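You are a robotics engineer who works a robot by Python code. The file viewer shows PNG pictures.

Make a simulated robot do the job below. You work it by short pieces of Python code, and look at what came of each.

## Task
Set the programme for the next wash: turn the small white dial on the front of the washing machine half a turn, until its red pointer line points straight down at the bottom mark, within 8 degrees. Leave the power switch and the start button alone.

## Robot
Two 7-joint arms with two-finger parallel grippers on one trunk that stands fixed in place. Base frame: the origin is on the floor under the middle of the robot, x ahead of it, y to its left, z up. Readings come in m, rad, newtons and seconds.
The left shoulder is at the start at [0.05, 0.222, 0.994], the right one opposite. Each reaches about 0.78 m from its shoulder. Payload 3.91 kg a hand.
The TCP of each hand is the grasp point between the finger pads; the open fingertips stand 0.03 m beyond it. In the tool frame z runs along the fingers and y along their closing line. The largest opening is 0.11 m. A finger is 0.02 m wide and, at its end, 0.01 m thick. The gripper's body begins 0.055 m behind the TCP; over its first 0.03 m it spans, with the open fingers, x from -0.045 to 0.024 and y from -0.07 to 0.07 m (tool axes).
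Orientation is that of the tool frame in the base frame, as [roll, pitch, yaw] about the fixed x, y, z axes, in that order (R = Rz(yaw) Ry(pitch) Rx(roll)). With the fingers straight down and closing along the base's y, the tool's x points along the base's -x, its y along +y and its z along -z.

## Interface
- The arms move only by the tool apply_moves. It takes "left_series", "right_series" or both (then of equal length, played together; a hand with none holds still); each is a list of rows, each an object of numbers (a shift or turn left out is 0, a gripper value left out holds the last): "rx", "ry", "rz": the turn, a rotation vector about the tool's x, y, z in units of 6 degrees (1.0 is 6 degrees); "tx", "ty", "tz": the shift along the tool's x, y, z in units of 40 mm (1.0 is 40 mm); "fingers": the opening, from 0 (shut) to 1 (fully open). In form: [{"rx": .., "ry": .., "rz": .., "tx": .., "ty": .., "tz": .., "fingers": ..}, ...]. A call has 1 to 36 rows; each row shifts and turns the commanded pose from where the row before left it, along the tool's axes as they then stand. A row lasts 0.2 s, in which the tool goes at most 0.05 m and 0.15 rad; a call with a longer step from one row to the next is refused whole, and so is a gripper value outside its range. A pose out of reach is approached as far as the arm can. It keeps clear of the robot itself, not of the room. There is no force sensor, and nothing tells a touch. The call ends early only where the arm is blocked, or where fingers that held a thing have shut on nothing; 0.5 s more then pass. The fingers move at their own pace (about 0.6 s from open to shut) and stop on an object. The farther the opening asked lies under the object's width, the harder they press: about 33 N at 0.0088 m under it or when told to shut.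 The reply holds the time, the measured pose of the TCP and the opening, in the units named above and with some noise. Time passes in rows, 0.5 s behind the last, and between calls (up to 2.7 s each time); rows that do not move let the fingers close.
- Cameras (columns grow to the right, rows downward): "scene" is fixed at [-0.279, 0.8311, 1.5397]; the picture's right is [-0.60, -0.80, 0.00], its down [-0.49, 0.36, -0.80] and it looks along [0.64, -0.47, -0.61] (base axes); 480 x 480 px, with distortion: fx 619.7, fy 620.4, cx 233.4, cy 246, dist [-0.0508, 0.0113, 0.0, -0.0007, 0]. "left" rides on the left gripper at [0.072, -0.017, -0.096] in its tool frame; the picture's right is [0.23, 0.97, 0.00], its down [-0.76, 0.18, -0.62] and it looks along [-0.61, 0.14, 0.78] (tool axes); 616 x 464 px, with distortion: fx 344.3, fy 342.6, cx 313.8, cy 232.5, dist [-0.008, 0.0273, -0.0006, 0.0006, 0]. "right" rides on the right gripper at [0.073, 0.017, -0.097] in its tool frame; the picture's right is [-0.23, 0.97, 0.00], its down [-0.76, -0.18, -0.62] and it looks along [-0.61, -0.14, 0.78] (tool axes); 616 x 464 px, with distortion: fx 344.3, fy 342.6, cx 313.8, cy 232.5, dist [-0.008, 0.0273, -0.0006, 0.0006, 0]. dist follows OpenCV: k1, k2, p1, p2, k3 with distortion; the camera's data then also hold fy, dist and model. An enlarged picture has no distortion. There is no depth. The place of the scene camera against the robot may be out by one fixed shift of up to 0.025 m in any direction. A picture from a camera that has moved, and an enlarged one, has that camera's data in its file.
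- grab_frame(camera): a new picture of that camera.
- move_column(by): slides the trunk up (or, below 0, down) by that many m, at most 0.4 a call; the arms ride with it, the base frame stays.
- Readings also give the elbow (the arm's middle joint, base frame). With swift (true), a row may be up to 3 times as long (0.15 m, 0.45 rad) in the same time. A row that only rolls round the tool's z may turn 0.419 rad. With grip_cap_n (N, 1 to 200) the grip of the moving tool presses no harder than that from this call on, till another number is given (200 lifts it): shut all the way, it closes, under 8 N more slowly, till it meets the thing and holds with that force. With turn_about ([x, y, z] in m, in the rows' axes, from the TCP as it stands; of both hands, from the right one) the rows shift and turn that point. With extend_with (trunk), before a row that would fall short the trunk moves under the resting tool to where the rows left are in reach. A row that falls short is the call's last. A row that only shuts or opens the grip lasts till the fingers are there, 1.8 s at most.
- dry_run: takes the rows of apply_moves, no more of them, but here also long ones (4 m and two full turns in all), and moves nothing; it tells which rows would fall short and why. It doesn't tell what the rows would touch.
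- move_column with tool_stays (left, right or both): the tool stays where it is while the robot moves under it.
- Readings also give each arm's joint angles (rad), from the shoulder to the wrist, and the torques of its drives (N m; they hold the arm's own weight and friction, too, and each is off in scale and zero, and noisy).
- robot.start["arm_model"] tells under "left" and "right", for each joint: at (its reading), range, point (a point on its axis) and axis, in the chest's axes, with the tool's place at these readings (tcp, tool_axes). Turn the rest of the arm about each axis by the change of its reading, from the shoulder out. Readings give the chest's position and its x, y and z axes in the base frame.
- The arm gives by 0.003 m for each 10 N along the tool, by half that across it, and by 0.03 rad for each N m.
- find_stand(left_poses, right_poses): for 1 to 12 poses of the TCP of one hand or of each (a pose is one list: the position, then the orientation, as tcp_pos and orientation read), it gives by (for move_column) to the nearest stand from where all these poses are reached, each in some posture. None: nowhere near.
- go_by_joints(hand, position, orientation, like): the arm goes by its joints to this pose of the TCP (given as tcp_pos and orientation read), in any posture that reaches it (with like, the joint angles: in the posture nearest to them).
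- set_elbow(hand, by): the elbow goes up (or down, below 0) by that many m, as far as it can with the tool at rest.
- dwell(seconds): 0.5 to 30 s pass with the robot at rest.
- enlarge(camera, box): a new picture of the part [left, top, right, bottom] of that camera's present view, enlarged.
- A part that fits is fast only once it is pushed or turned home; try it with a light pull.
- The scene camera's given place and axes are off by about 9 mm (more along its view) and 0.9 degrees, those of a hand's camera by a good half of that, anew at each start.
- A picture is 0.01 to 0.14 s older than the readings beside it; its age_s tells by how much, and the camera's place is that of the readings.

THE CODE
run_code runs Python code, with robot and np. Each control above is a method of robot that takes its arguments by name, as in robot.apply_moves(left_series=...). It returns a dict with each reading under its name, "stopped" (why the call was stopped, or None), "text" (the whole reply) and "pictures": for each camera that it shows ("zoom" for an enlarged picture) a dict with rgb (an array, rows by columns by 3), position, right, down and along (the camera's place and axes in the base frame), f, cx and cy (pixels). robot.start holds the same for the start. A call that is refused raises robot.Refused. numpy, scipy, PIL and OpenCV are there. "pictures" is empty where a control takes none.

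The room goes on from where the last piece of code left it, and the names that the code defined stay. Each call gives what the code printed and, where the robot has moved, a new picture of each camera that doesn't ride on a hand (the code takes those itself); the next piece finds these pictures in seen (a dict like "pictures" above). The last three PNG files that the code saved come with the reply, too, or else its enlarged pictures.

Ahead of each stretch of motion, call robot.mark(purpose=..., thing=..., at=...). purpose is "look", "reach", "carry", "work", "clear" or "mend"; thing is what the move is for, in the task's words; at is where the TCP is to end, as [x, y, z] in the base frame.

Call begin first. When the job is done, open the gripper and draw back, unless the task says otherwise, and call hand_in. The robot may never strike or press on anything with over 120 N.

Request:
begin()

```text
The code runs in /workdir/runs/start0.
clock: 0.0
left_tcp_pos: [0.3523, 0.3653, 0.9986]
left_orientation: [-3.141, -0.001, -3.141]
left_gripper_width: 0.1101
left_joint angles: [-0.066, 2.185, 0.312, 1.84, 2.22, -1.599, 0.398]
left_joint torques: [5.83, 7.69, 4.13, -3.35, 0.03, 0.09, -0.05]
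left_elbow: [0.0803, 0.462, 1.1675]
right_tcp_pos: [0.2751, 0.0499, 1.0188]
right_orientation: [3.141, 0.0, -3.14]
right_gripper_width: 0.11
right_joint angles: [2.056, 0.084, -1.292, 1.719, -1.033, 1.782, -1.379]
right_joint torques: [10.23, 2.7, 5.0, -2.14, -0.05, 0.05, 0.07]
right_elbow: [0.3094, -0.2297, 1.1339]
trunk travel left (down, up): [-0.236, 0.247]
chest position: [-0.0007, 0.0, 0.9935]
chest axes: [[1.0, 0.0, 0.0], [0.0, 1.0, 0.0], [0.0, 0.0, 1.0]]
at 0 s; pictures: scene
```

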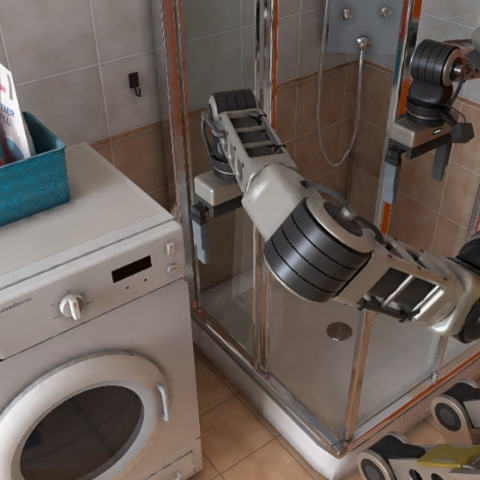

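```python
from PIL import Image
print(robot.start.keys())
print(robot.start['arm_model'])
s=robot.start['pictures']['scene']
print({k:v for k,v in s.items() if k!='rgb'})
z=robot.enlarge(camera='scene',box=[30,265,110,345]); Z=z['pictures']['zoom']
print({k:v for k,v in Z.items() if k!='rgb'})
Image.fromarray(Z['rgb']).save('a.png')
z2=robot.enlarge(camera='scene',box=[0,140,240,380]); Z2=z2['pictures']['zoom']
Image.fromarray(Z2['rgb']).save('b.png')
l=robot.grab_frame(camera='left')['pictures']['left']
Image.fromarray(l['rgb']).save('c.png')
print({k:v for k,v in l.items() if k!='rgb'})
```

```text
dict_keys(['stopped', 'text', 'clock', 'left_tcp_pos', 'left_orientation', 'left_gripper_width', 'left_joint angles', 'left_joint torques', 'left_elbow', 'right_tcp_pos', 'right_orientation', 'right_gripper_width', 'right_joint angles', 'right_joint torques', 'right_elbow', 'trunk travel left (down, up)', 'chest position', 'chest axes', 'pictures', 'arm_model'])
{'left': {'at': [-0.06702, 2.18498, 0.31241, 1.83958, 2.21971, -1.59837, 0.39828], 'range': [[-1.15192, 2.96706], [-0.40143, 2.56563], [-2.56563, 2.56563], [0.03491, 2.51327], [-2.86234, 2.86234], [-2.00713, 2.00713], [-3.00197, 3.00197]], 'point': [[0.05, 0.1578, 0.0], [0.05, 0.2222, 0.0], [0.0534, 0.2952, 0.0513], [0.0808, 0.4619, 0.1749], [0.1716, 0.441, 0.1895], [0.352, 0.3651, 0.1949], [0.352, 0.365, 0.1399]], 'axis': [[0.0, -1.0, 0.0], [0.9978, 0.0, -0.067], [-0.0386, -0.8172, -0.575], [0.2546, 0.5484, -0.7965], [-0.9213, 0.3878, -0.0275], [-0.3879, -0.9217, 0.0002], [0.0, 0.0002, 1.0]], 'slides': [False, False, False, False, False, False, False], 'tcp': [0.352, 0.365, 0.0049], 'tool_axes': [[-1.0, 0.0, 0.0], [0.0, 1.0, -0.0002], [0.0, -0.0002, -1.0]]}, 'right': {'at': [2.05565, 0.08465, -1.29207, 1.71915, -1.03306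, 1.78181, -1.37916], 'range': [[-1.15192, 2.96706], [-0.40143, 2.56563], [-2.56563, 2.56563], [0.03491, 2.51327], [-2.86234, 2.86234], [-2.00713, 2.00713], [-3.00197, 3.00197]], 'point': [[0.05, -0.1578, 0.0], [0.05, -0.2222, 0.0], [0.1287, -0.2298, 0.0415], [0.3112, -0.2282, 0.1439], [0.3114, -0.1386, 0.1732], [0.2749, 0.0494, 0.2142], [0.2749, 0.0494, 0.1592]], 'axis': [[0.0, -1.0, 0.0], [0.4662, 0.0, -0.8847], [0.8815, -0.0845, 0.4645], [-0.4687, -0.2741, 0.8397], [-0.186, 0.96, 0.2095], [-0.9818, -0.1902, -0.0001], [0.0001, 0.0, -1.0]], 'slides': [False, False, False, False, False, False, False], 'tcp': [0.2749, 0.0494, 0.0242], 'tool_axes': [[-1.0, 0.0004, -0.0001], [0.0004, 1.0, 0.0], [0.0001, 0.0, -1.0]]}}
{'position': array([-0.279 ,  0.8311,  1.5397]), 'right': array([-0.5975, -0.8019,  0.    ]), 'down': array([-0.4865,  0.3625, -0.795 ]), 'along': array([ 0.6375, -0.475 , -0.6066]), 'f': 619.7, 'cx': 233.4, 'cy': 246.0, 'fy': 620.4, 'dist': array([-0.0508,  0.0113,  0.    , -0.0007,  0.    ]), 'model': 'radial', 'age_s': 0.06}
{'position': array([-0.279 ,  0.8311,  1.5397]), 'right': array([-0.5975, -0.8019,  0.    ]), 'down': array([-0.4865,  0.3625, -0.795 ]), 'along': array([ 0.6375, -0.475 , -0.6066]), 'f': 3672.0, 'cx': 1212.4, 'cy': -111.4, 'age_s': 0.06}
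{'position': array([0.2793, 0.3475, 1.093 ]), 'right': array([-2.263e-01,  9.741e-01,  4.000e-04]), 'down': array([0.761 , 0.1765, 0.6242]), 'along': array([ 0.608 ,  0.1415, -0.7812]), 'f': 344.3, 'cx': 313.8, 'cy': 232.5, 'fy': 342.6, 'dist': array([-0.008 ,  0.0273, -0.0006,  0.0006,  0.    ]), 'model': 'radial', 'age_s': 0.045}
at 0 s; pictures: a.png, b.png, c.png
```

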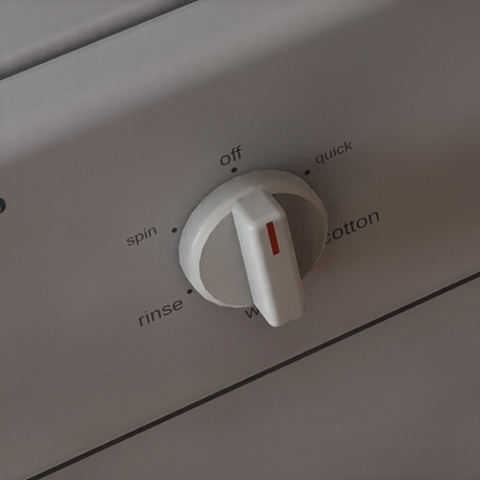

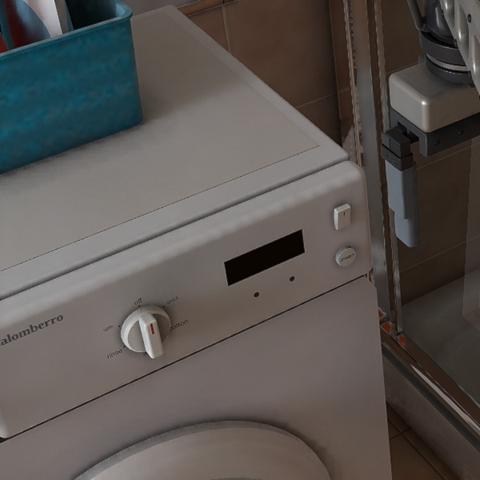

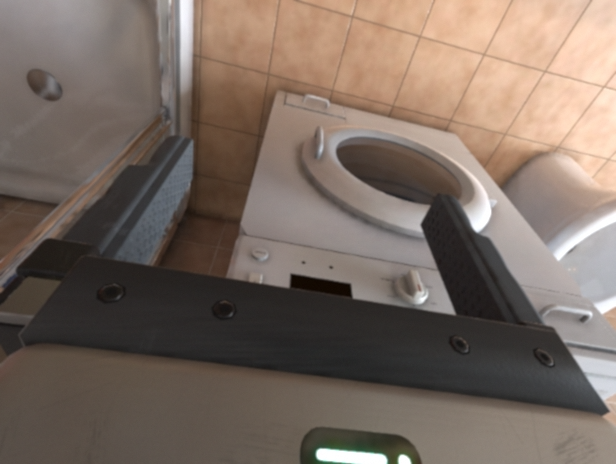

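```python
zl=robot.enlarge(camera='left',box=[372,248,452,328])['pictures']['zoom']
print({k:v for k,v in zl.items() if k!='rgb'})
Image.fromarray(zl['rgb']).save('a.png')
zl2=robot.enlarge(camera='left',box=[220,180,460,360])['pictures']['zoom']
Image.fromarray(zl2['rgb']).save('b.png')
print({k:v for k,v in zl2.items() if k!='rgb'}, zl2['rgb'].shape, zl['rgb'].shape)
r=robot.grab_frame(camera='right')['pictures']['right']
Image.fromarray(r['rgb']).save('c.png')
print({k:v for k,v in r.items() if k!='rgb'})
```

```text
{'position': array([0.2793, 0.3475, 1.093 ]), 'right': array([-2.263e-01,  9.741e-01,  4.000e-04]), 'down': array([0.761 , 0.1765, 0.6242]), 'along': array([ 0.608 ,  0.1415, -0.7812]), 'f': 1976.7, 'cx': -255.6, 'cy': -89.5, 'age_s': 0.045}
{'position': array([0.2793, 0.3475, 1.093 ]), 'right': array([-2.263e-01,  9.741e-01,  4.000e-04]), 'down': array([0.761 , 0.1765, 0.6242]), 'along': array([ 0.608 ,  0.1415, -0.7812]), 'f': 878.1, 'cx': 241.2, 'cy': 134.6, 'age_s': 0.045} (462, 616, 3) (462, 616, 3)
{'position': array([0.202 , 0.0678, 1.1144]), 'right': array([0.2271, 0.9739, 0.0015]), 'down': array([ 0.761 , -0.1784,  0.6238]), 'along': array([ 0.6078, -0.1405, -0.7816]), 'f': 344.3, 'cx': 313.8, 'cy': 232.5, 'fy': 342.6, 'dist': array([-0.008 ,  0.0273, -0.0006,  0.0006,  0.    ]), 'model': 'radial', 'age_s': 0.03}
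at 0 s; pictures: a.png, b.png, c.png
```

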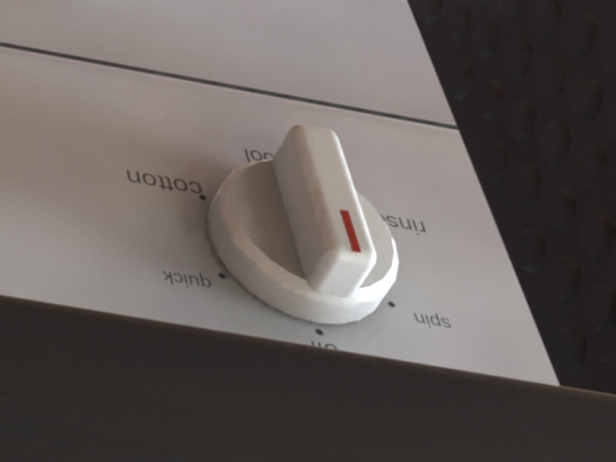

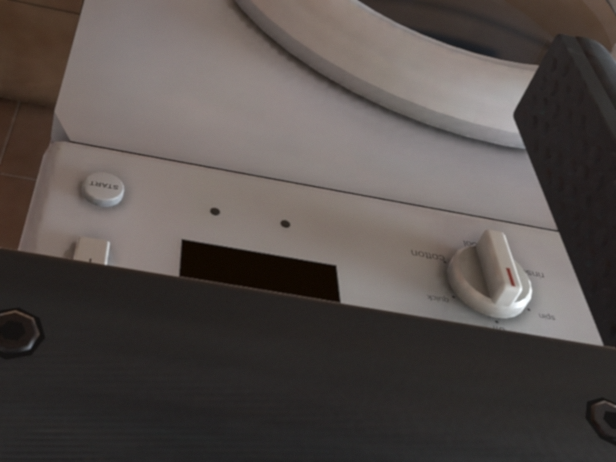

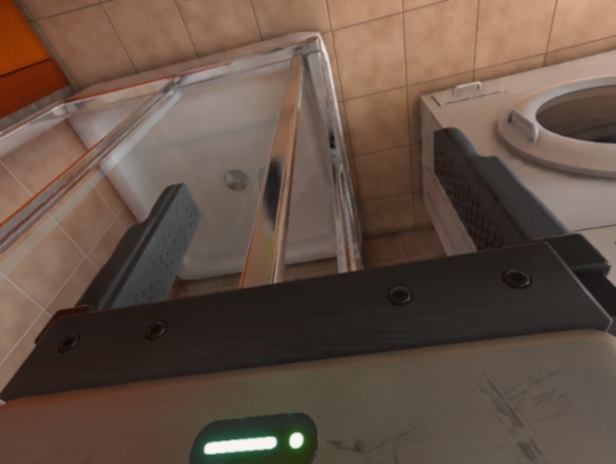

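```python
import cv2
def ray(P,u,v):
    if 'dist' in P:
        K=np.array([[P['f'],0,P['cx']],[0,P['fy'],P['cy']],[0,0,1]])
        x,y=cv2.undistortPoints(np.array([[[u,v]]],float),K,np.array(P['dist']))[0,0]
    else: x=(u-P['cx'])/P['f']; y=(v-P['cy'])/P.get('fy',P['f'])
    d=P['along']+x*P['right']+y*P['down']
    return np.array(P['position']),d/np.linalg.norm(d)
def tri(*rs):
    A=np.zeros((3,3));b=np.zeros(3)
    for o,d in rs:
        M=np.eye(3)-np.outer(d,d);A+=M;b+=M@o
    p=np.linalg.solve(A,b)
    return p,[np.linalg.norm(np.cross(p-o,d)) for o,d in rs]
pts={'off':((Z,234,170),(zl,319,332)),'quick':((Z,307,172),(zl,222,275)),'spin':((Z,174,230),(zl,391,304)),
'rt':((Z,269.5,223),(zl,356,251)),'rb':((Z,275.5,254),(zl,345,211)),
'led1':((Z2,256,294),(zl2,285,223)),'led2':((Z2,292,278),(zl2,215,211)),'start':((Z2,346,258),(zl2,104,185)),
'dbl':((Z2,228,286),(zl2,336,265)),'dbr':((Z2,304,253),(zl2,182,239))}
T={}
for k,(a,b) in pts.items():
    p,e=tri(ray(*a),ray(*b));T[k]=p;print(k,p.round(4),np.round(e,4))
```

```text
off [0.6009 0.5632 0.7816] [0.0115 0.0115]
quick [0.6003 0.5409 0.769 ] [0.0114 0.0114]
spin [0.6018 0.5856 0.7679] [0.0116 0.0116]
rt [0.5778 0.5635 0.7761] [0.0116 0.0116]
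rb [0.5779 0.5639 0.7633] [0.0117 0.0117]
led1 [0.5989 0.4472 0.7359] [0.0111 0.0111]
led2 [0.5967 0.407  0.7379] [0.0112 0.0112]
start [0.5934 0.3453 0.7357] [0.0113 0.0113]
dbl [0.5986 0.4748 0.7615] [0.0113 0.0113]
dbr [0.5961 0.3905 0.7634] [0.0113 0.0113]
at 0 s; pictures: none, as the robot has not moved
```

```python
from scipy.spatial.transform import Rotation as Rot
def Rm(o): return Rot.from_euler('xyz',o).as_matrix()
def proj(P,p):
    d=np.array(p)-P['position'];c=np.array([d@P['right'],d@P['down'],d@P['along']])
    if 'dist' in P:
        K=np.array([[P['f'],0,P['cx']],[0,P['fy'],P['cy']],[0,0,1]])
        return cv2.projectPoints(c[None],np.zeros(3),np.zeros(3),K,np.array(P['dist']))[0][0,0]
    return np.array([P['cx']+P['f']*c[0]/c[2],P['cy']+P['f']*c[1]/c[2]])
def hdir(P,a,b):
    n=np.cross(ray(P,*a)[1],ray(P,*b)[1]);d=np.cross(n,[0,0,1]);return d/np.linalg.norm(d)
print('seam left',hdir(zl2,(68,141),(556,231)),hdir(zl,(0,44),(456,127)))
print('seam scene',hdir(Z2,(0,441),(368,273)),hdir(Z,(30,479),(479,275)))
p0=np.array(robot.start['left_tcp_pos']);R0=Rm(robot.start['left_orientation'])
for sy in(-1,1):
  for sx in (-1,1): print(sx,sy,proj(l,p0+R0@[sx*.01,sy*.055,.03]).round(1))
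f1=robot.enlarge(camera='left',box=[110,120,250,225])['pictures']['zoom'];Image.fromarray(f1['rgb']).save('a.png')
f2=robot.enlarge(camera='left',box=[390,180,530,285])['pictures']['zoom'];Image.fromarray(f2['rgb']).save('b.png')
for sx in (-1,1): print(proj(f1,p0+R0@[sx*.01,-.055,.03]).round(1),proj(f2,p0+R0@[sx*.01,.055,.03]).round(1))
def rows_from(poses,p,R,fing=None):
    rows=[]
    for i,(q,Q) in enumerate(poses):
        t=R.T@(q-p)/0.04; r=Rot.from_matrix(R.T@Q).as_rotvec()/np.radians(6)
        row=dict(tx=t[0],ty=t[1],tz=t[2],rx=r[0],ry=r[1],rz=r[2])
        if fing is not None: row['fingers']=fing[i]
        rows.append({k:float(v) for k,v in row.items()});p,R=q,Q
    return rows
Rg=np.array([[0,0,-1],[0,1,0],[1,0,0.]]).T
pre=np.array([0.49,0.563,0.755]);g=np.array([0.56,0.563,0.755])
rows=rows_from([(pre,Rg),(g,Rg)],p0,R0)
for sg in (1,-1):
    d=robot.dry_run(left_series=rows+[dict(rz=sg*5)]*6);print(d['text'])
```

```text
seam left [-0.01194378 -0.99992867  0.        ] [-0.00899156 -0.99995958  0.        ]
seam scene [ 0.00341936  0.99999415 -0.        ] [ 0.00648529  0.99997897 -0.        ]
-1 -1 [180.7 181.9]
1 -1 [180.2 137.1]
-1 1 [427.3 228.8]
1 1 [447.5 192.7]
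[310.7 271.9] [166.  214.3]
[308.4  75.2] [254.2  55.7]
every row is in reach
every row is in reach
at 0 s; pictures: scene, a.png, b.png
```

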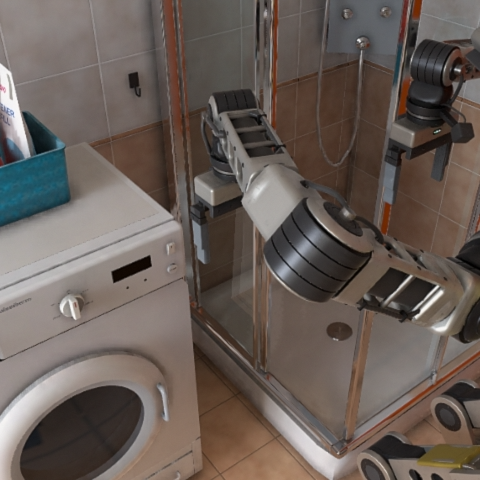

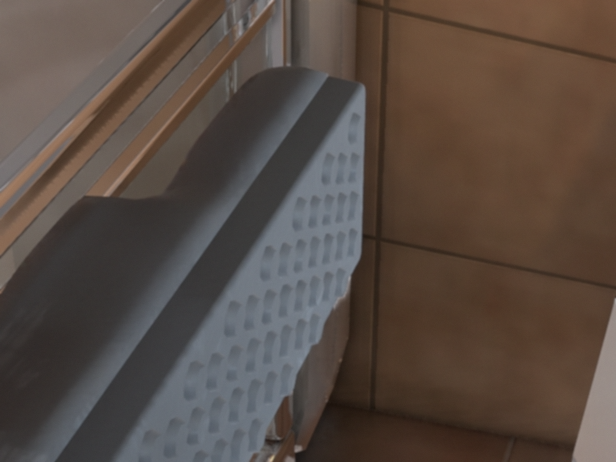

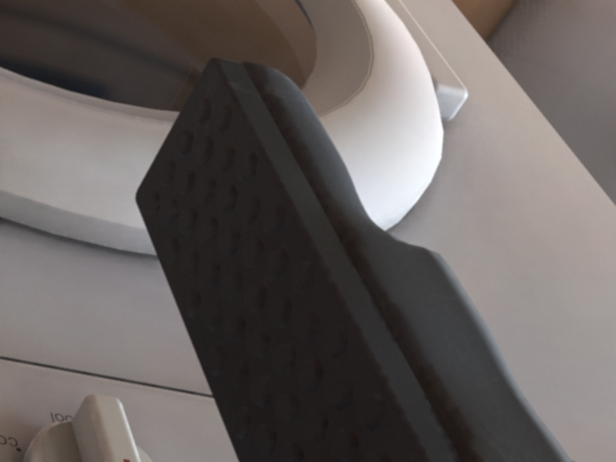

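```python
M=robot.start['arm_model']['left']
def fk(q,chest=np.array(robot.start['chest position'])):
    R=np.eye(3);t=np.zeros(3);P=[];A=[]
    for i in range(7):
        a=np.array(M['axis'][i]);a/=np.linalg.norm(a);c=np.array(M['point'][i])
        P.append(R@c+t+chest);A.append(R@a)
        Ri=Rot.from_rotvec(a*(q[i]-M['at'][i])).as_matrix()
        t=t+R@(c-Ri@c);R=R@Ri
    return R@np.array(M['tcp'])+t+chest,R@np.array(M['tool_axes']).T,np.array(P),np.array(A)
def ik(q,p,Q):
    q=np.array(q,float)
    for _ in range(30):
        x,R,P,A=fk(q);e=np.r_[p-x,Rot.from_matrix(Q@R.T).as_rotvec()]
        J=np.vstack([np.cross(A,x-P).T,A.T]);q+=J.T@np.linalg.solve(J@J.T+1e-5*np.eye(6),e)
    return q
def path(p,R,q,Q,n,ease=True):
    rv=Rot.from_matrix(R.T@Q).as_rotvec();o=[]
    for i in range(1,n+1):
        s=i/n
        if ease: s=.5-.5*np.cos(np.pi*s)
        o.append((p+(q-p)*s,R@Rot.from_rotvec(rv*s).as_matrix()))
    return o
def Rz(d): return Rot.from_rotvec([0,0,np.radians(d)]).as_matrix()
q=robot.start['left_joint angles']
for p,Q in path(p0,R0,pre,Rg,10)+path(pre,Rg,g,Rg,2):
    q=ik(q,p,Q);print(q.round(2),fk(q)[2][3].round(3))
print(robot.dry_run(left_series=rows+[dict(rz=5)]*8)['text'])
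print(robot.dry_run(left_series=rows+[dict(rz=-5)]*8)['text'])
```

```text
[-0.05  2.16  0.3   1.85  2.18 -1.57  0.4 ] [0.077 0.467 1.162]
[ 0.01  2.07  0.23  1.91  2.06 -1.48  0.41] [0.067 0.482 1.139]
[ 0.18  1.89  0.07  1.98  1.84 -1.38  0.42] [0.052 0.504 1.091]
[ 0.47  1.92 -0.4   2.04  1.7  -1.    0.37] [0.022 0.504 1.087]
[ 0.64  1.92 -0.79  2.04  1.49 -0.59  0.4 ] [0.008 0.507 1.072]
[ 0.87  1.83 -1.2   1.95  1.03 -0.23  0.65] [0.009 0.515 1.037]
[ 2.1   1.82 -2.41  1.78  0.58 -0.06  0.81] [0.006 0.514 0.95 ]
[ 2.67  1.98 -2.89  1.57  0.38  0.14  0.8 ] [0.015 0.497 0.884]
[ 2.87  2.08 -3.04  1.4   0.34  0.3   0.74] [0.03  0.484 0.851]
[ 2.93  2.11 -3.08  1.33  0.33  0.37  0.72] [0.038 0.478 0.841]
[ 3.16  2.11 -3.27  1.21  0.3   0.36  0.75] [0.073 0.476 0.839]
[ 3.4   2.14 -3.45  1.06  0.24  0.38  0.8 ] [0.11  0.47  0.838]
every row is in reach
every row is in reach
at 0 s; pictures: scene
```

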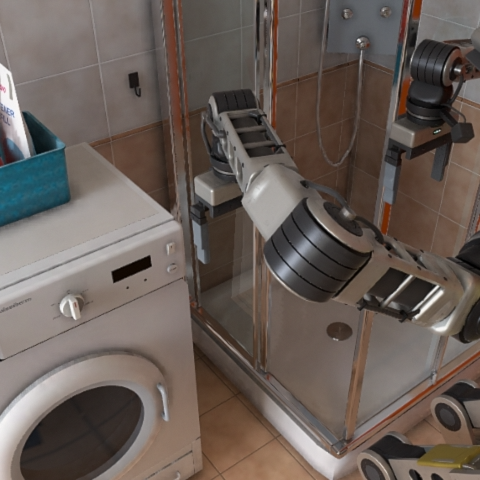

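```python
pre=np.array([0.50,0.563,0.755])
n=14
ps=path(p0,R0,pre,Rg,n,ease=False)
# trapezoid timing
w=np.array([.35,.7]+[1]*10+[.7,.35]);S=np.cumsum(w)/w.sum()
rv=Rot.from_matrix(R0.T@Rg).as_rotvec()
ps=[(p0+(pre-p0)*s_,R0@Rot.from_rotvec(rv*s_).as_matrix()) for s_ in S]
rows=rows_from(ps,p0,R0,fing=[1-0.6*s_ for s_ in S])
d=robot.dry_run(left_series=rows+[dict(tz=1.5)]+[dict(rz=5)]*6);print(d['text'])
if 'every row is in reach' in d['text']:
    robot.mark(purpose='reach',thing='small white dial',at=pre.tolist())
    r1=robot.apply_moves(left_series=rows);print(r1['text'])
    l1=robot.grab_frame(camera='left')['pictures']['left'];Image.fromarray(l1['rgb']).save('a.png')
```

```text
left hand would fall short: row 12, 13, 14, 15, 16 (row 12: joint 7 at its end (1 is at the shoulder); short by 0.028 m and 0.122 rad; another posture of the arm reaches the last pose; with extend_with the robot looks for a place from which the rows are in reach)
at 0 s; pictures: scene
```

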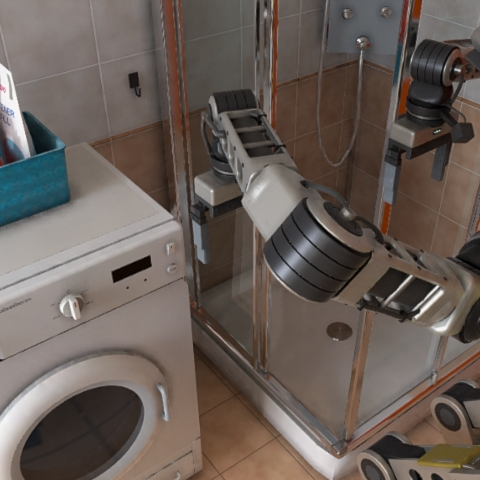

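```python
from scipy.optimize import least_squares
rg=np.array(M['range'])
def ik_e(q0,p,Q,ez,chest=np.array(robot.start['chest position'])):
    def f(q):
        x,R,P,A=fk(q,chest);return np.r_[p-x,Rot.from_matrix(Q@R.T).as_rotvec(),P[3][2]-ez]
    s_=least_squares(f,np.clip(q0,rg[:,0]+.01,rg[:,1]-.01),bounds=(rg[:,0],rg[:,1]));return s_.x,s_.cost
for tgt in (pre,g):
  q=np.array([.6,1.2,-.5,1.2,1.5,.5,.3])
  for ez in np.arange(1.08,.72,-.04):
    q2,c=ik_e(q,tgt,Rg,ez);print(round(ez,2),q2.round(2),'%.1e'%c,fk(q2)[2][3].round(3))
    if c<1e-8:q=q2
```

```text
1.08 [-1.15  2.24 -0.3   1.46  2.17  1.32  0.28] 1.1e-03 [0.221 0.459 1.049]
1.04 [-1.15  2.07 -0.11  1.42  1.99  1.18  0.2 ] 3.4e-04 [0.185 0.485 1.032]
1.0 [ 1.63  1.34 -2.57  1.33  1.68  0.9   0.14] 1.9e-04 [0.13  0.509 0.981]
0.96 [ 1.22  1.39 -2.04  1.3   1.55  0.82  0.15] 3.9e-20 [0.113 0.512 0.96 ]
0.92 [ 0.21  1.35 -0.79  1.3   1.25  0.62  0.2 ] 4.8e-18 [0.079 0.51  0.92 ]
0.88 [-0.09  1.2  -0.26  1.3   0.88  0.46  0.37] 1.6e-18 [0.058 0.498 0.88 ]
0.84 [-0.14  1.03  0.01  1.3   0.31  0.36  0.73] 1.1e-27 [0.048 0.478 0.84 ]
0.8 [-0.1   0.85  0.23  1.3  -0.42  0.37  1.26] 5.9e-29 [0.049 0.449 0.8  ]
0.76 [ 0.    0.64  0.47  1.3  -1.08  0.54  1.65] 1.6e-19 [0.067 0.407 0.76 ]
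0.72 [ 0.26  0.32  0.88  1.32 -1.69  0.93  1.77] 4.7e-05 [0.133 0.331 0.729]
1.08 [ 1.7   1.22 -2.57  1.25  1.75  0.8   0.16] 4.7e-03 [0.163 0.498 0.991]
1.04 [ 1.65  1.2  -2.57  1.21  1.76  0.84  0.19] 1.8e-03 [0.17  0.495 0.986]
1.0 [ 1.58  1.15 -2.57  1.15  1.78  0.89  0.23] 3.3e-04 [0.181 0.49  0.978]
0.96 [ 1.43  1.15 -2.39  1.06  1.71  0.87  0.26] 9.2e-18 [0.181 0.488 0.96 ]
0.92 [ 0.9   1.23 -1.52  1.06  1.33  0.65  0.28] 2.1e-16 [0.143 0.496 0.92 ]
0.88 [ 0.46  1.16 -0.8   1.06  0.89  0.48  0.43] 1.9e-28 [0.121 0.489 0.88 ]
0.84 [ 0.26  1.01 -0.33  1.06  0.27  0.38  0.78] 2.1e-29 [0.11  0.471 0.84 ]
0.8 [ 0.22  0.82  0.05  1.06 -0.54  0.41  1.3 ] 1.2e-19 [0.113 0.44  0.8  ]
0.76 [ 0.33  0.53  0.52  1.06 -1.38  0.67  1.65] 1.7e-28 [0.147 0.38  0.76 ]
0.72 [ 0.37  0.37  0.75  1.16 -1.67  0.82  1.72] 4.1e-04 [0.162 0.341 0.744]
at 0 s; pictures: none, as the robot has not moved
```

```python
qs=np.array(robot.start['left_joint angles'])
qp,c=ik_e([-0.14,1.03,0.01,1.3,.31,.36,.73],pre,Rg,0.85);print(qp.round(2))
w=np.array([.35,.7]+[1]*12+[.7,.35]);S=np.cumsum(w)/w.sum()
ps=[]
for s_ in S:
    x,R,P,A=fk(qs+(qp-qs)*s_);R=Rot.from_matrix(R).as_matrix();ps.append((x,R));print(x.round(3),R[:,2].round(2),P[3].round(2))
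rows=rows_from(ps,p0,R0,fing=[1-0.6*s_ for s_ in S])
print(max(np.linalg.norm([r_['rx'],r_['ry'],r_['rz']])*np.radians(6) for r_ in rows),max(np.linalg.norm([r_['tx'],r_['ty'],r_['tz']])*.04 for r_ in rows))
d=robot.dry_run(left_series=rows+[dict(tz=1.5)]+[dict(rz=5)]*6+[dict(rz=2)]);print(d['text'],d.keys())
```

```text
[-0.14  1.08 -0.05  1.3   0.48  0.38  0.62]
[0.364 0.374 0.994] [ 0.06 -0.01 -1.  ] [0.08 0.47 1.16]
[0.389 0.392 0.987] [ 0.18 -0.02 -0.98] [0.08 0.48 1.15]
[0.422 0.421 0.977] [ 0.33 -0.02 -0.94] [0.08 0.49 1.13]
[0.451 0.452 0.968] [ 0.47  0.   -0.88] [0.08 0.5  1.1 ]
[0.475 0.483 0.958] [ 0.59  0.04 -0.8 ] [0.08 0.51 1.08]
[0.494 0.514 0.948] [ 0.69  0.08 -0.72] [0.08 0.51 1.06]
[0.508 0.542 0.935] [ 0.77  0.12 -0.62] [0.07 0.52 1.04]
[0.518 0.567 0.921] [ 0.84  0.15 -0.53] [0.07 0.52 1.01]
[0.523 0.587 0.905] [ 0.88  0.18 -0.43] [0.07 0.52 0.99]
[0.526 0.601 0.886] [ 0.92  0.2  -0.34] [0.07 0.52 0.96]
[0.525 0.609 0.865] [ 0.95  0.2  -0.25] [0.06 0.52 0.94]
[0.522 0.609 0.841] [ 0.97  0.18 -0.17] [0.06 0.51 0.92]
[0.517 0.602 0.815] [ 0.98  0.14 -0.11] [0.06 0.5  0.89]
[0.51  0.587 0.787] [ 1.    0.08 -0.05] [0.05 0.49 0.87]
[0.504 0.572 0.766] [ 1.    0.03 -0.02] [0.05 0.49 0.86]
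[0.5   0.563 0.755] [ 1.  0. -0.] [0.05 0.48 0.85]
0.17443435733335644 0.04492184047968516
every row is in reach dict_keys(['stopped', 'text', 'every row is in reach', 'pictures'])
at 0 s; pictures: scene
```

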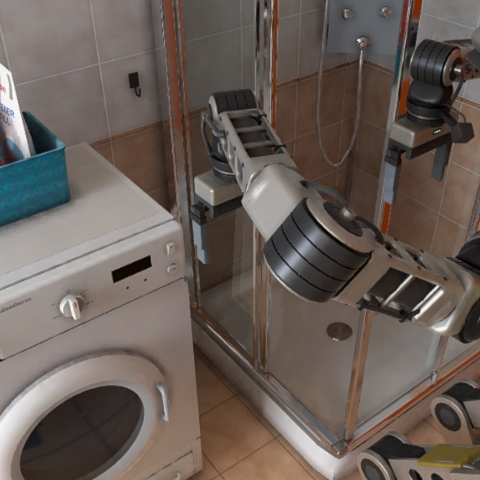

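```python
ss=np.linspace(0,1,201);F=[fk(qs+(qp-qs)*s_)[:2] for s_ in ss]
F=[(x-np.array([0.025,0.02,0])*np.sin(np.pi*s_),Rot.from_matrix(R).as_matrix()) for (x,R),s_ in zip(F,ss)]
L=np.r_[0,np.cumsum([max(np.linalg.norm(b[0]-a[0])/.05,Rot.from_matrix(a[1].T@b[1]).magnitude()/.15) for a,b in zip(F,F[1:])])]
w=np.array([.35,.7]+[1]*13+[.7,.35]);S=np.cumsum(w)/w.sum()
ps=[F[int(round(np.interp(s_*L[-1],L,np.arange(201))))] for s_ in S];ps[-1]=(pre,Rg)
rows=rows_from(ps,p0,R0,fing=[1-0.6*s_ for s_ in S])
mr=max(np.linalg.norm([r_['rx'],r_['ry'],r_['rz']])*np.radians(6) for r_ in rows);mt=max(np.linalg.norm([r_['tx'],r_['ty'],r_['tz']])*.04 for r_ in rows);print(mr,mt)
d=robot.dry_run(left_series=rows+[dict(tz=1.5)]+[dict(rz=5)]*6+[dict(rz=2)]);print(d['text'])
if 'every row is in reach' in d['text'] and mr<.15 and mt<.05:
    robot.mark(purpose='reach',thing='small white dial',at=pre.tolist())
    r1=robot.apply_moves(left_series=rows);print(r1['text'])
    l1=robot.grab_frame(camera='left')['pictures']['left'];Image.fromarray(l1['rgb']).save('a.png')
```

```text
0.12662834410301999 0.03694149385410011
left hand would fall short: row 15, 16, 17, 18, 19 (row 15: joint 7 at its end (1 is at the shoulder); short by 0.037 m and 0.122 rad; another posture of the arm reaches the last pose; with extend_with the robot looks for a place from which the rows are in reach)
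at 0 s; pictures: scene
```

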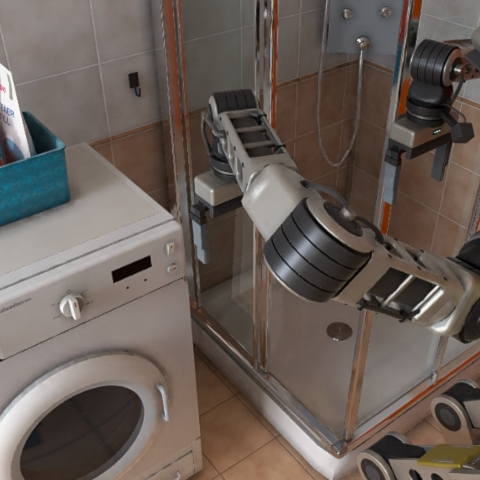

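```python
pre=np.array([0.49,0.563,0.755])
qp,c=ik_e(qp,pre,Rg,0.845);print(qp.round(2))
print(max(max((lambda x,R,*_:(x+R@[sx*.01,sy*.065,.03])[0])(*fk(qs+(qp-qs)*s_)) for sx in(-1,1) for sy in (-1,1)) for s_ in ss))
robot.mark(purpose='reach',thing='small white dial',at=pre.tolist())
r1=robot.go_by_joints(hand='left',position=pre.tolist(),orientation=[0,np.pi/2,0],like=qp.tolist());print(r1['text'])
l1=robot.grab_frame(camera='left')['pictures']['left'];Image.fromarray(l1['rgb']).save('a.png')
```

```text
[-0.21  1.05  0.04  1.33  0.39  0.37  0.68]
0.5725507772548809
clock: 3.2
left_tcp_pos: [0.4903, 0.5629, 0.7536]
left_orientation: [-3.055, 1.571, -3.056]
left_gripper_width: 0.1101
left_joint angles: [-0.215, 1.063, 0.031, 1.332, 0.438, 0.377, 0.646]
left_joint torques: [4.34, 11.82, 5.49, 2.65, 0.31, 0.79, -0.08]
left_elbow: [0.0402, 0.481, 0.8461]
right_tcp_pos: [0.2752, 0.0499, 1.0189]
right_orientation: [3.141, 0.0, -3.14]
right_gripper_width: 0.11
right_joint angles: [2.058, 0.084, -1.292, 1.717, -1.031, 1.784, -1.381]
right_joint torques: [10.36, 2.53, 4.87, -2.36, -0.09, 0.02, 0.06]
right_elbow: [0.3094, -0.2297, 1.1339]
trunk travel left (down, up): [-0.236, 0.247]
chest position: [0.0001, 0.0008, 0.9931]
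chest axes: [[1.0, 0.0, 0.0], [0.0, 1.0, 0.0], [0.0, 0.0, 1.0]]
at 3 s; pictures: scene, a.png
```

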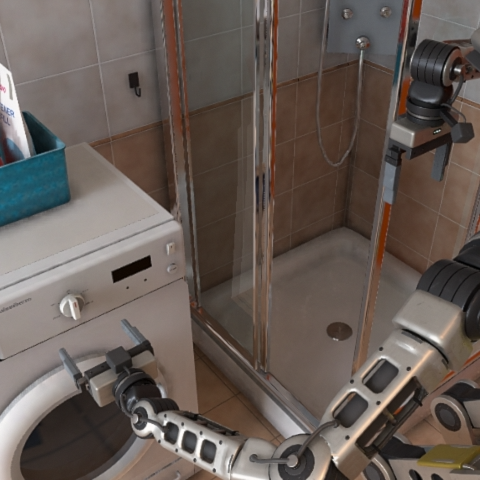

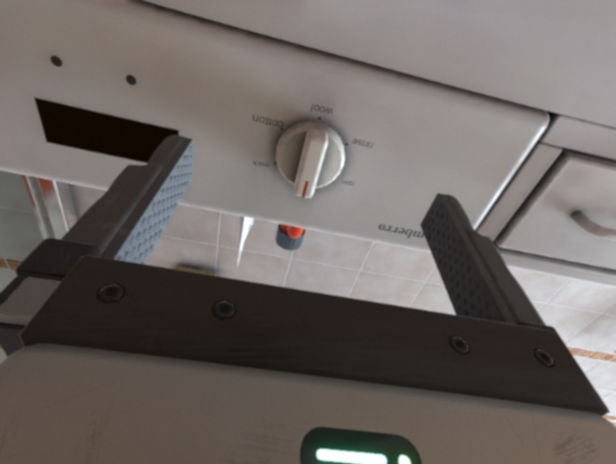

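```python
z1=robot.enlarge(camera='left',box=[245,105,381,207])['pictures']['zoom'];Image.fromarray(z1['rgb']).resize((1232,924),Image.LANCZOS).save('a.png')
z1b=robot.enlarge(camera='left',box=[20,40,180,160])['pictures']['zoom'];Image.fromarray(z1b['rgb']).save('b.png')
Z3=robot.enlarge(camera='scene',box=[45,285,165,405])['pictures']['zoom'];Image.fromarray(Z3['rgb']).resize((960,960),Image.LANCZOS).save('c.png')
p1=np.array(r1['left_tcp_pos']);R1=Rm(r1['left_orientation'])
print({k:v for k,v in z1.items() if k!='rgb'},z1['rgb'].shape)
for sy in(-1,1):
  for sx in (-1,1): print(sx,sy,2*proj(Z3,p1+R1@[sx*.01,sy*.055,.03]).round(1))
```

```text
{'position': array([0.3937, 0.5458, 0.6801]), 'right': array([ 0.0015,  0.974 , -0.2266]), 'down': array([-0.6238,  0.178 ,  0.761 ]), 'along': array([0.7815, 0.1402, 0.6079]), 'f': 1551.3, 'cx': 311.8, 'cy': 577.4, 'age_s': 0.044} (462, 616, 3)
-1 -1 [557.  172.4]
1 -1 [567.  235.4]
-1 1 [111.  376.2]
1 1 [126.4 440. ]
at 3 s; pictures: a.png, b.png, c.png
```

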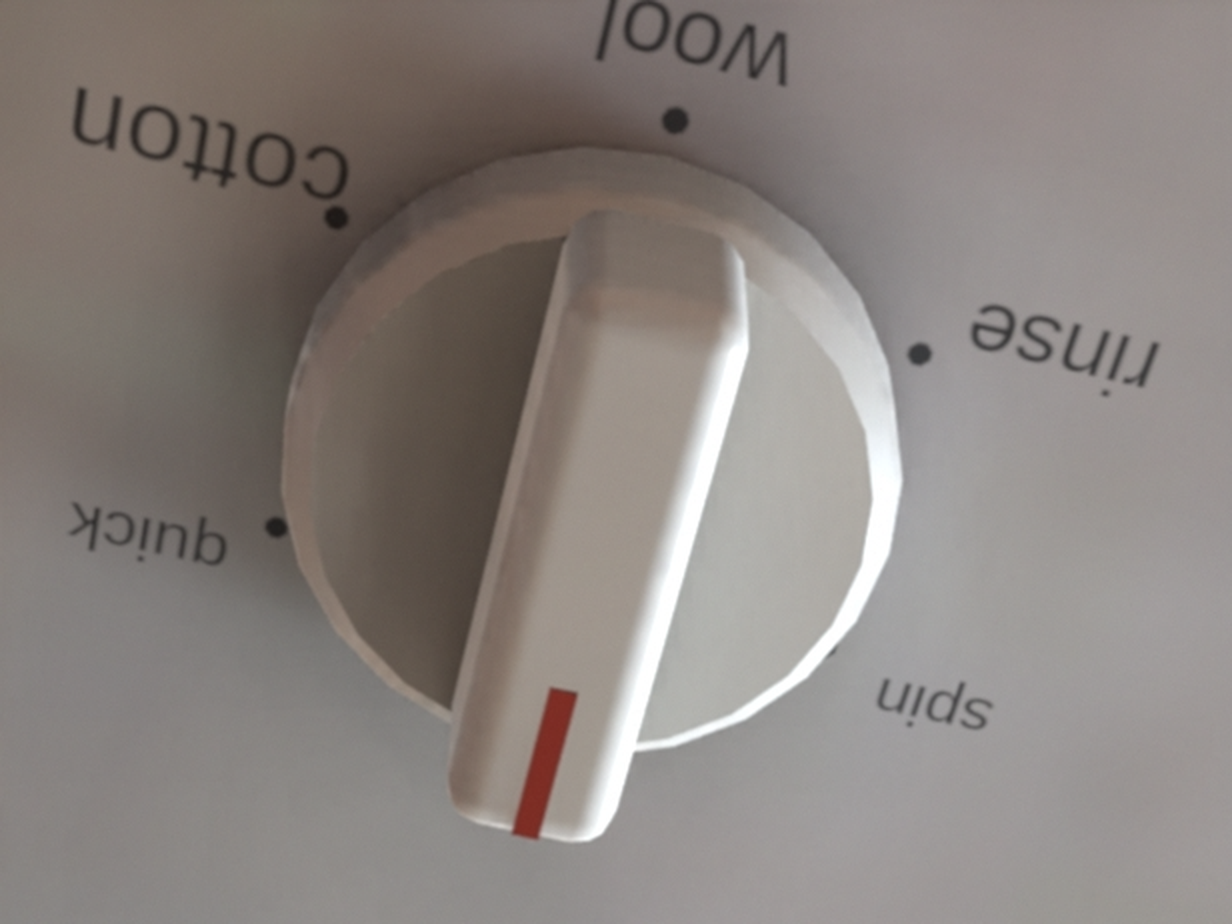

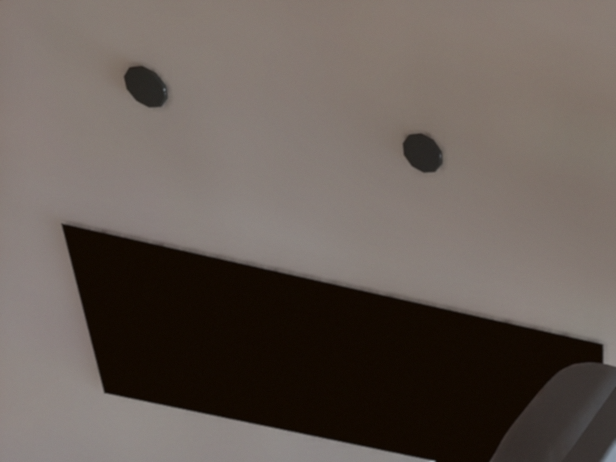

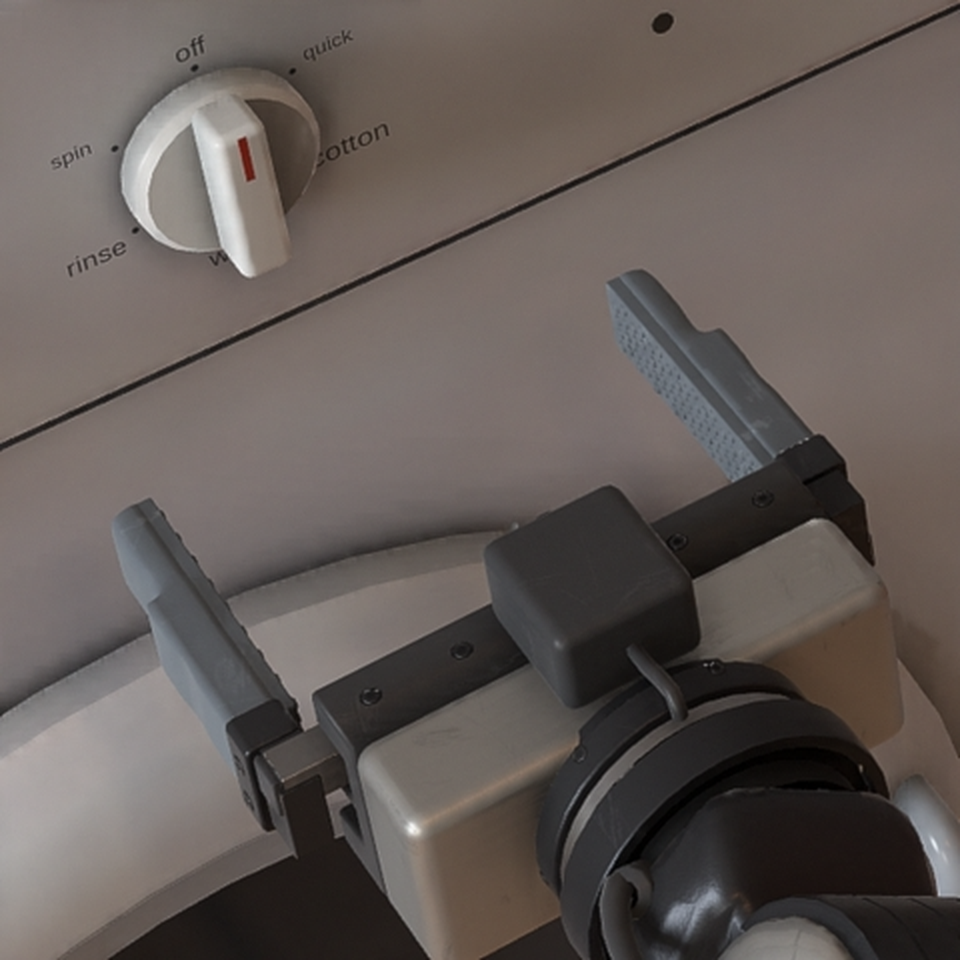

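```python
obs=[]
def add(P,Rt,d,sc=1):
    for k,(u,v) in d.items(): obs.append((P,Rt,k,np.array([(u+.5)/sc-.5,(v+.5)/sc-.5])))
add(Z,None,dict(off=(234,170),quick=(307,172),spin=(174,230),rinse=(189,291),rt=(269.5,223),rb=(275.5,254)))
add(Z2,None,dict(led1=(256,294),led2=(292,278),dbl=(228,286),dbr=(304,253),dtr=(302,229)))
add(Z3,None,dict(off=(194,68),quick=(292,71),spin=(114.5,148),rinse=(135,230),rt=(242,138),rb=(250.5,180),led1=(662,22)),2)
add(zl,R0,dict(off=(319,332),quick=(222,275),spin=(391,304),cotton=(203,197),rt=(356,251),rb=(345,211)))
add(zl2,R0,dict(led1=(285,223),led2=(215,211),dbl=(336,265),dbr=(182,239)))
add(z1,R1,dict(wool=(675,120),cotton=(336,217),rinse=(919,353),quick=(276,527),rt=(525,836),rb=(563,690)),2)
add(z1b,R1,dict(led1=(422.5,152.5),led2=(146,86),dbr=(62,224),dbl=(603,344),dtr=(104,392)))
fobs=[(f1,R0,p0,R0,1,-1,.055,(364,84)),(f1,R0,p0,R0,-1,-1,.055,(360,258)),(f2,R0,p0,R0,1,1,.055,(213,58)),(f2,R0,p0,R0,-1,1,.055,(136,197)),
(Z3,None,p1,R1,-1,-1,.055,(303.5,142)),(Z3,None,p1,R1,1,-1,.055,(306,167.5)),(Z3,None,p1,R1,-1,1,.055,(75.5,249.5))]
ang=dict(off=0,quick=60,cotton=120,wool=180,rinse=240,spin=300)
def cam(P,Rt,x):
    Q=dict(P)
    if Rt is None: dp=x[6:9];dR=Rot.from_rotvec(x[9:12]).as_matrix()
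    else: dp=Rt@x[0:3];dR=Rot.from_rotvec(Rt@x[3:6]).as_matrix()
    Q['position']=P['position']+dp
    for k in('right','down','along'):Q[k]=dR@P[k]
    return Q
ex=['led1','led2','dbl','dbr','dtr']
def pt(k,x):
    c=x[12:15];Rp=Rot.from_rotvec([0,x[15],x[16]]).as_matrix()
    if k in ang: a=np.radians(ang[k]);v=[0,-x[17]*np.sin(a),x[17]*np.cos(a)]
    elif k in('rt','rb'): r_=x[19 if k=='rt' else 20];v=[-x[18],-r_*np.sin(x[21]),r_*np.cos(x[21])]
    else: i=ex.index(k);v=[-.0005,x[25+2*i],x[26+2*i]]
    return c+Rp@v
def res(x):
    o=[]
    for P,Rt,k,uv in obs: o+=list((proj(cam(P,Rt,x),pt(k,x))-uv)/P['f']/.0012)
    for P,Rt,p,R,sx,sy,h,uv in fobs: o+=list((proj(cam(P,Rt,x),p+R@[sx*x[22],sy*(h+x[23]),x[24]])-uv)/P['f']/(.0012 if Rt is None else .004))
    o+=list(x[0:3]/.005)+list(x[3:6]/.007)+list(x[6:9]/.018)+list(x[9:12]/.012)+[(x[22]-.0095)/.001,x[23]/.001,(x[24]-.03)/.001]
    return np.array(o)
x0=np.r_[np.zeros(12),.6,.563,.755,0,0,.026,.023,.02,.008,0,.0095,0,.03,-.116,-.02,-.156,-.02,-.09,.006,-.17,.006,-.17,.03]
sol=least_squares(res,x0,x_scale=.01);X=sol.x;sd=np.sqrt(np.diag(np.linalg.inv(sol.jac.T@sol.jac)))
np.set_printoptions(suppress=True,linewidth=150)
print(sol.cost);print(np.c_[X,sd][:25].round(4));print(sol.fun.round(1))
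```

```text
9.075083263015808
[[ 0.0059  0.0007]
 [-0.0036  0.0004]
 [-0.0111  0.0013]
 [-0.0031  0.0026]
 [-0.0017  0.0044]
 [-0.0127  0.0022]
 [ 0.0212  0.0086]
 [-0.0097  0.0086]
 [ 0.0078  0.0092]
 [ 0.0046  0.0068]
 [-0.0063  0.0088]
 [ 0.003   0.0064]
 [ 0.6004  0.0009]
 [ 0.5652  0.0004]
 [ 0.7769  0.0006]
 [-0.0032  0.0126]
 [ 0.0008  0.0028]
 [ 0.0254  0.0002]
 [ 0.0236  0.0004]
 [ 0.0208  0.0004]
 [ 0.0082  0.0004]
 [-0.0023  0.0144]
 [ 0.0095  0.0003]
 [ 0.0005  0.0004]
 [ 0.0302  0.0008]]
[-0.1 -0.1 -0.1 -0.1 -0.1 -0.1 -0.2 -0.1 -0.1 -0.1  0.1 -0.1  0.   0.4 -0.4  0.4 -0.1  0.1  0.2 -0.4 -0.2 -0.   0.1  0.  -0.  -0.  -0.   0.1 -0.2
 -0.1  0.   0.2  0.1  0.  -0.1  0.2  0.2 -0.2 -0.   0.3  0.1 -0.1 -0.3  0.2  0.5  0.1 -0.5 -0.1  0.3  0.3  0.   0.   0.5 -0.2 -0.3 -0.1 -0.  -0.1
  0.1 -0.1 -0.1  0.1  0.1 -0.1 -0.1 -0.2 -0.   0.1 -0.2  0.  -0.1  0.1  0.2 -0.1 -0.2  0.1 -0.  -0.   0.1  0.5  0.  -0.1  0.1 -0.   0.2 -0.2 -0.2
 -0.5  0.6  0.9  0.4 -0.7  1.2 -0.7 -2.2 -0.4 -0.2 -1.8  1.2 -0.5  0.4  0.4 -0.5  0.3 -0.   0.5  0.2]
at 3 s; pictures: none, as the robot has not moved
```

```python
C=X[12:15].copy()
def onplane(P,u,v,xp):
    o,d=ray(P,u,v);return o+d*(xp-o[0])/d[0]
c1=cam(z1,R1,X);cl=cam(zl,R0,X)
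edge=[(315,450),(345,360),(440,271),(560,236),(800,313),(866,430),(872,490),(835,620),(745,712),(640,742),(400,680),(335,570)]
for h in (.006,.008,.01,.012):
    q_=np.array([onplane(c1,u/2,v/2,C[0]-h) for u,v in edge])[:,1:]-C[1:]
    s_=np.linalg.lstsq(np.c_[2*q_,np.ones(len(q_))],(q_**2).sum(1),rcond=None)[0];print(h,s_[:2].round(4),np.sqrt(s_[2]+s_[0]**2+s_[1]**2).round(4))
for u,v in [(449,780),(612,820),(748,345),(655,320)]: print((onplane(c1,u/2,v/2,C[0]-.022)-C).round(4))
```

```text
0.006 [0.0007 0.0021] 0.0211
0.008 [0.0005 0.0011] 0.0209
0.01 [0.0003 0.0001] 0.0207
0.012 [ 0.0001 -0.0009] 0.0205
[-0.022  -0.0062  0.0184]
[-0.022   0.0063  0.019 ]
[-0.022   0.0063 -0.0196]
[-0.022  -0.0002 -0.0199]
at 3 s; pictures: none, as the robot has not moved
```

```python
g=np.array([0.557,C[1],C[2]])
sx=[.1,.3,.55,.77,.92,1];sy=[.2,.55,.85,1,1,1]
ps=[(p1+(g-p1)*np.array([a,b,b]),Rg) for a,b in zip(sx,sy)]
rows=rows_from(ps,p1,R1,fing=[.8,.6,.4,.3,.28,.28])
d=robot.dry_run(left_series=rows+[dict(rz=2)]*16);print(d['text'])
if d['every row is in reach']:
    robot.mark(purpose='reach',thing='small white dial',at=g.tolist())
    r2=robot.apply_moves(left_series=rows);print(r2['text'])
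    z2_=robot.enlarge(camera='left',box=[225,115,397,244])['pictures']['zoom'];Image.fromarray(z2_['rgb']).resize((1232,924),Image.LANCZOS).save('a.png')
    Z4=robot.enlarge(camera='scene',box=[40,275,120,355])['pictures']['zoom'];Image.fromarray(Z4['rgb']).resize((960,960),Image.LANCZOS).save('b.png')
    p2=np.array(r2['left_tcp_pos']);R2=Rm(r2['left_orientation'])
    c2=cam(z2_,R2,X)
    for k in list(ang)+['rt','rb']: print(k,(2*proj(c2,pt(k,X))).round())
    for a in(-1,1):
        for b in(-1,1): print(a,b,(2*proj(c2,p2+R2@[a*.0095,b*(r2['left_gripper_width']/2+.0005),.03])).round())
```

```text
every row is in reach
at 3 s; pictures: scene
```

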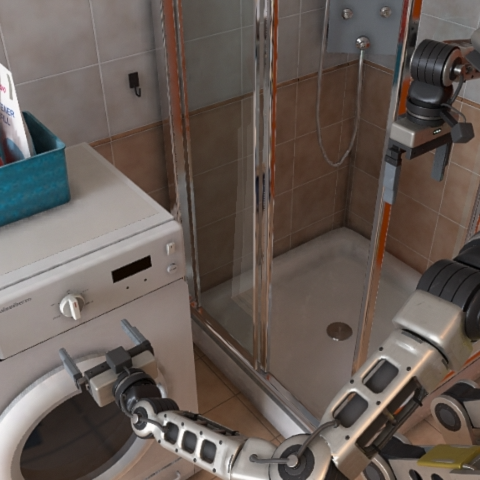

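```python
robot.mark(purpose='reach',thing='small white dial',at=g.tolist())
r2=robot.apply_moves(left_series=rows);print(r2['text'])
def look():
    a=robot.enlarge(camera='left',box=[225,115,397,244])['pictures']['zoom'];Image.fromarray(a['rgb']).resize((1232,924),Image.LANCZOS).save('a.png')
    b=robot.enlarge(camera='scene',box=[35,270,115,350])['pictures']['zoom'];Image.fromarray(b['rgb']).resize((960,960),Image.LANCZOS).save('b.png')
    return a,b
z2_,Z4=look()
p2=np.array(r2['left_tcp_pos']);R2=Rm(r2['left_orientation'])
c2=cam(z2_,R2,X)
for k in list(ang)+['rt','rb']: print(k,(2*proj(c2,pt(k,X))).round())
for a in(-1,1):
    for b in(-1,1): print(a,b,(2*proj(c2,p2+R2@[a*.0095,b*(r2['left_gripper_width']/2+.0005),.03])).round())
```

```text
clock: 4.9
left_tcp_pos: [0.5562, 0.5663, 0.7775]
left_orientation: [-0.192, 1.567, -0.196]
left_gripper_width: 0.0295
left_joint angles: [0.23, 1.08, -0.319, 1.14, 0.349, 0.346, 0.773]
left_joint torques: [6.92, 11.61, 5.31, 2.53, 0.31, 0.73, -0.08]
left_elbow: [0.1022, 0.4798, 0.8547]
right_tcp_pos: [0.2752, 0.0499, 1.0188]
right_orientation: [3.141, 0.0, -3.14]
right_gripper_width: 0.11
right_joint angles: [2.058, 0.084, -1.292, 1.717, -1.031, 1.784, -1.381]
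right_joint torques: [10.02, 2.85, 4.79, -2.19, -0.04, 0.01, 0.06]
right_elbow: [0.3094, -0.2297, 1.1339]
left joints allow a turn about the tool's z of: [4.712, -2.618]
trunk travel left (down, up): [-0.236, 0.247]
chest position: [0.0001, 0.0008, 0.9931]
chest axes: [[1.0, 0.0, 0.0], [0.0, 1.0, 0.0], [0.0, 0.0, 1.0]]
off [552. 672.]
quick [285. 464.]
cotton [347. 125.]
wool [733.  16.]
rinse [1002.  279.]
spin [886. 593.]
rt [558. 821.]
rb [602. 667.]
-1 -1 [384. 568.]
-1 1 [831. 660.]
1 -1 [439. 309.]
1 1 [919. 416.]
at 5 s; pictures: scene, a.png, b.png
```

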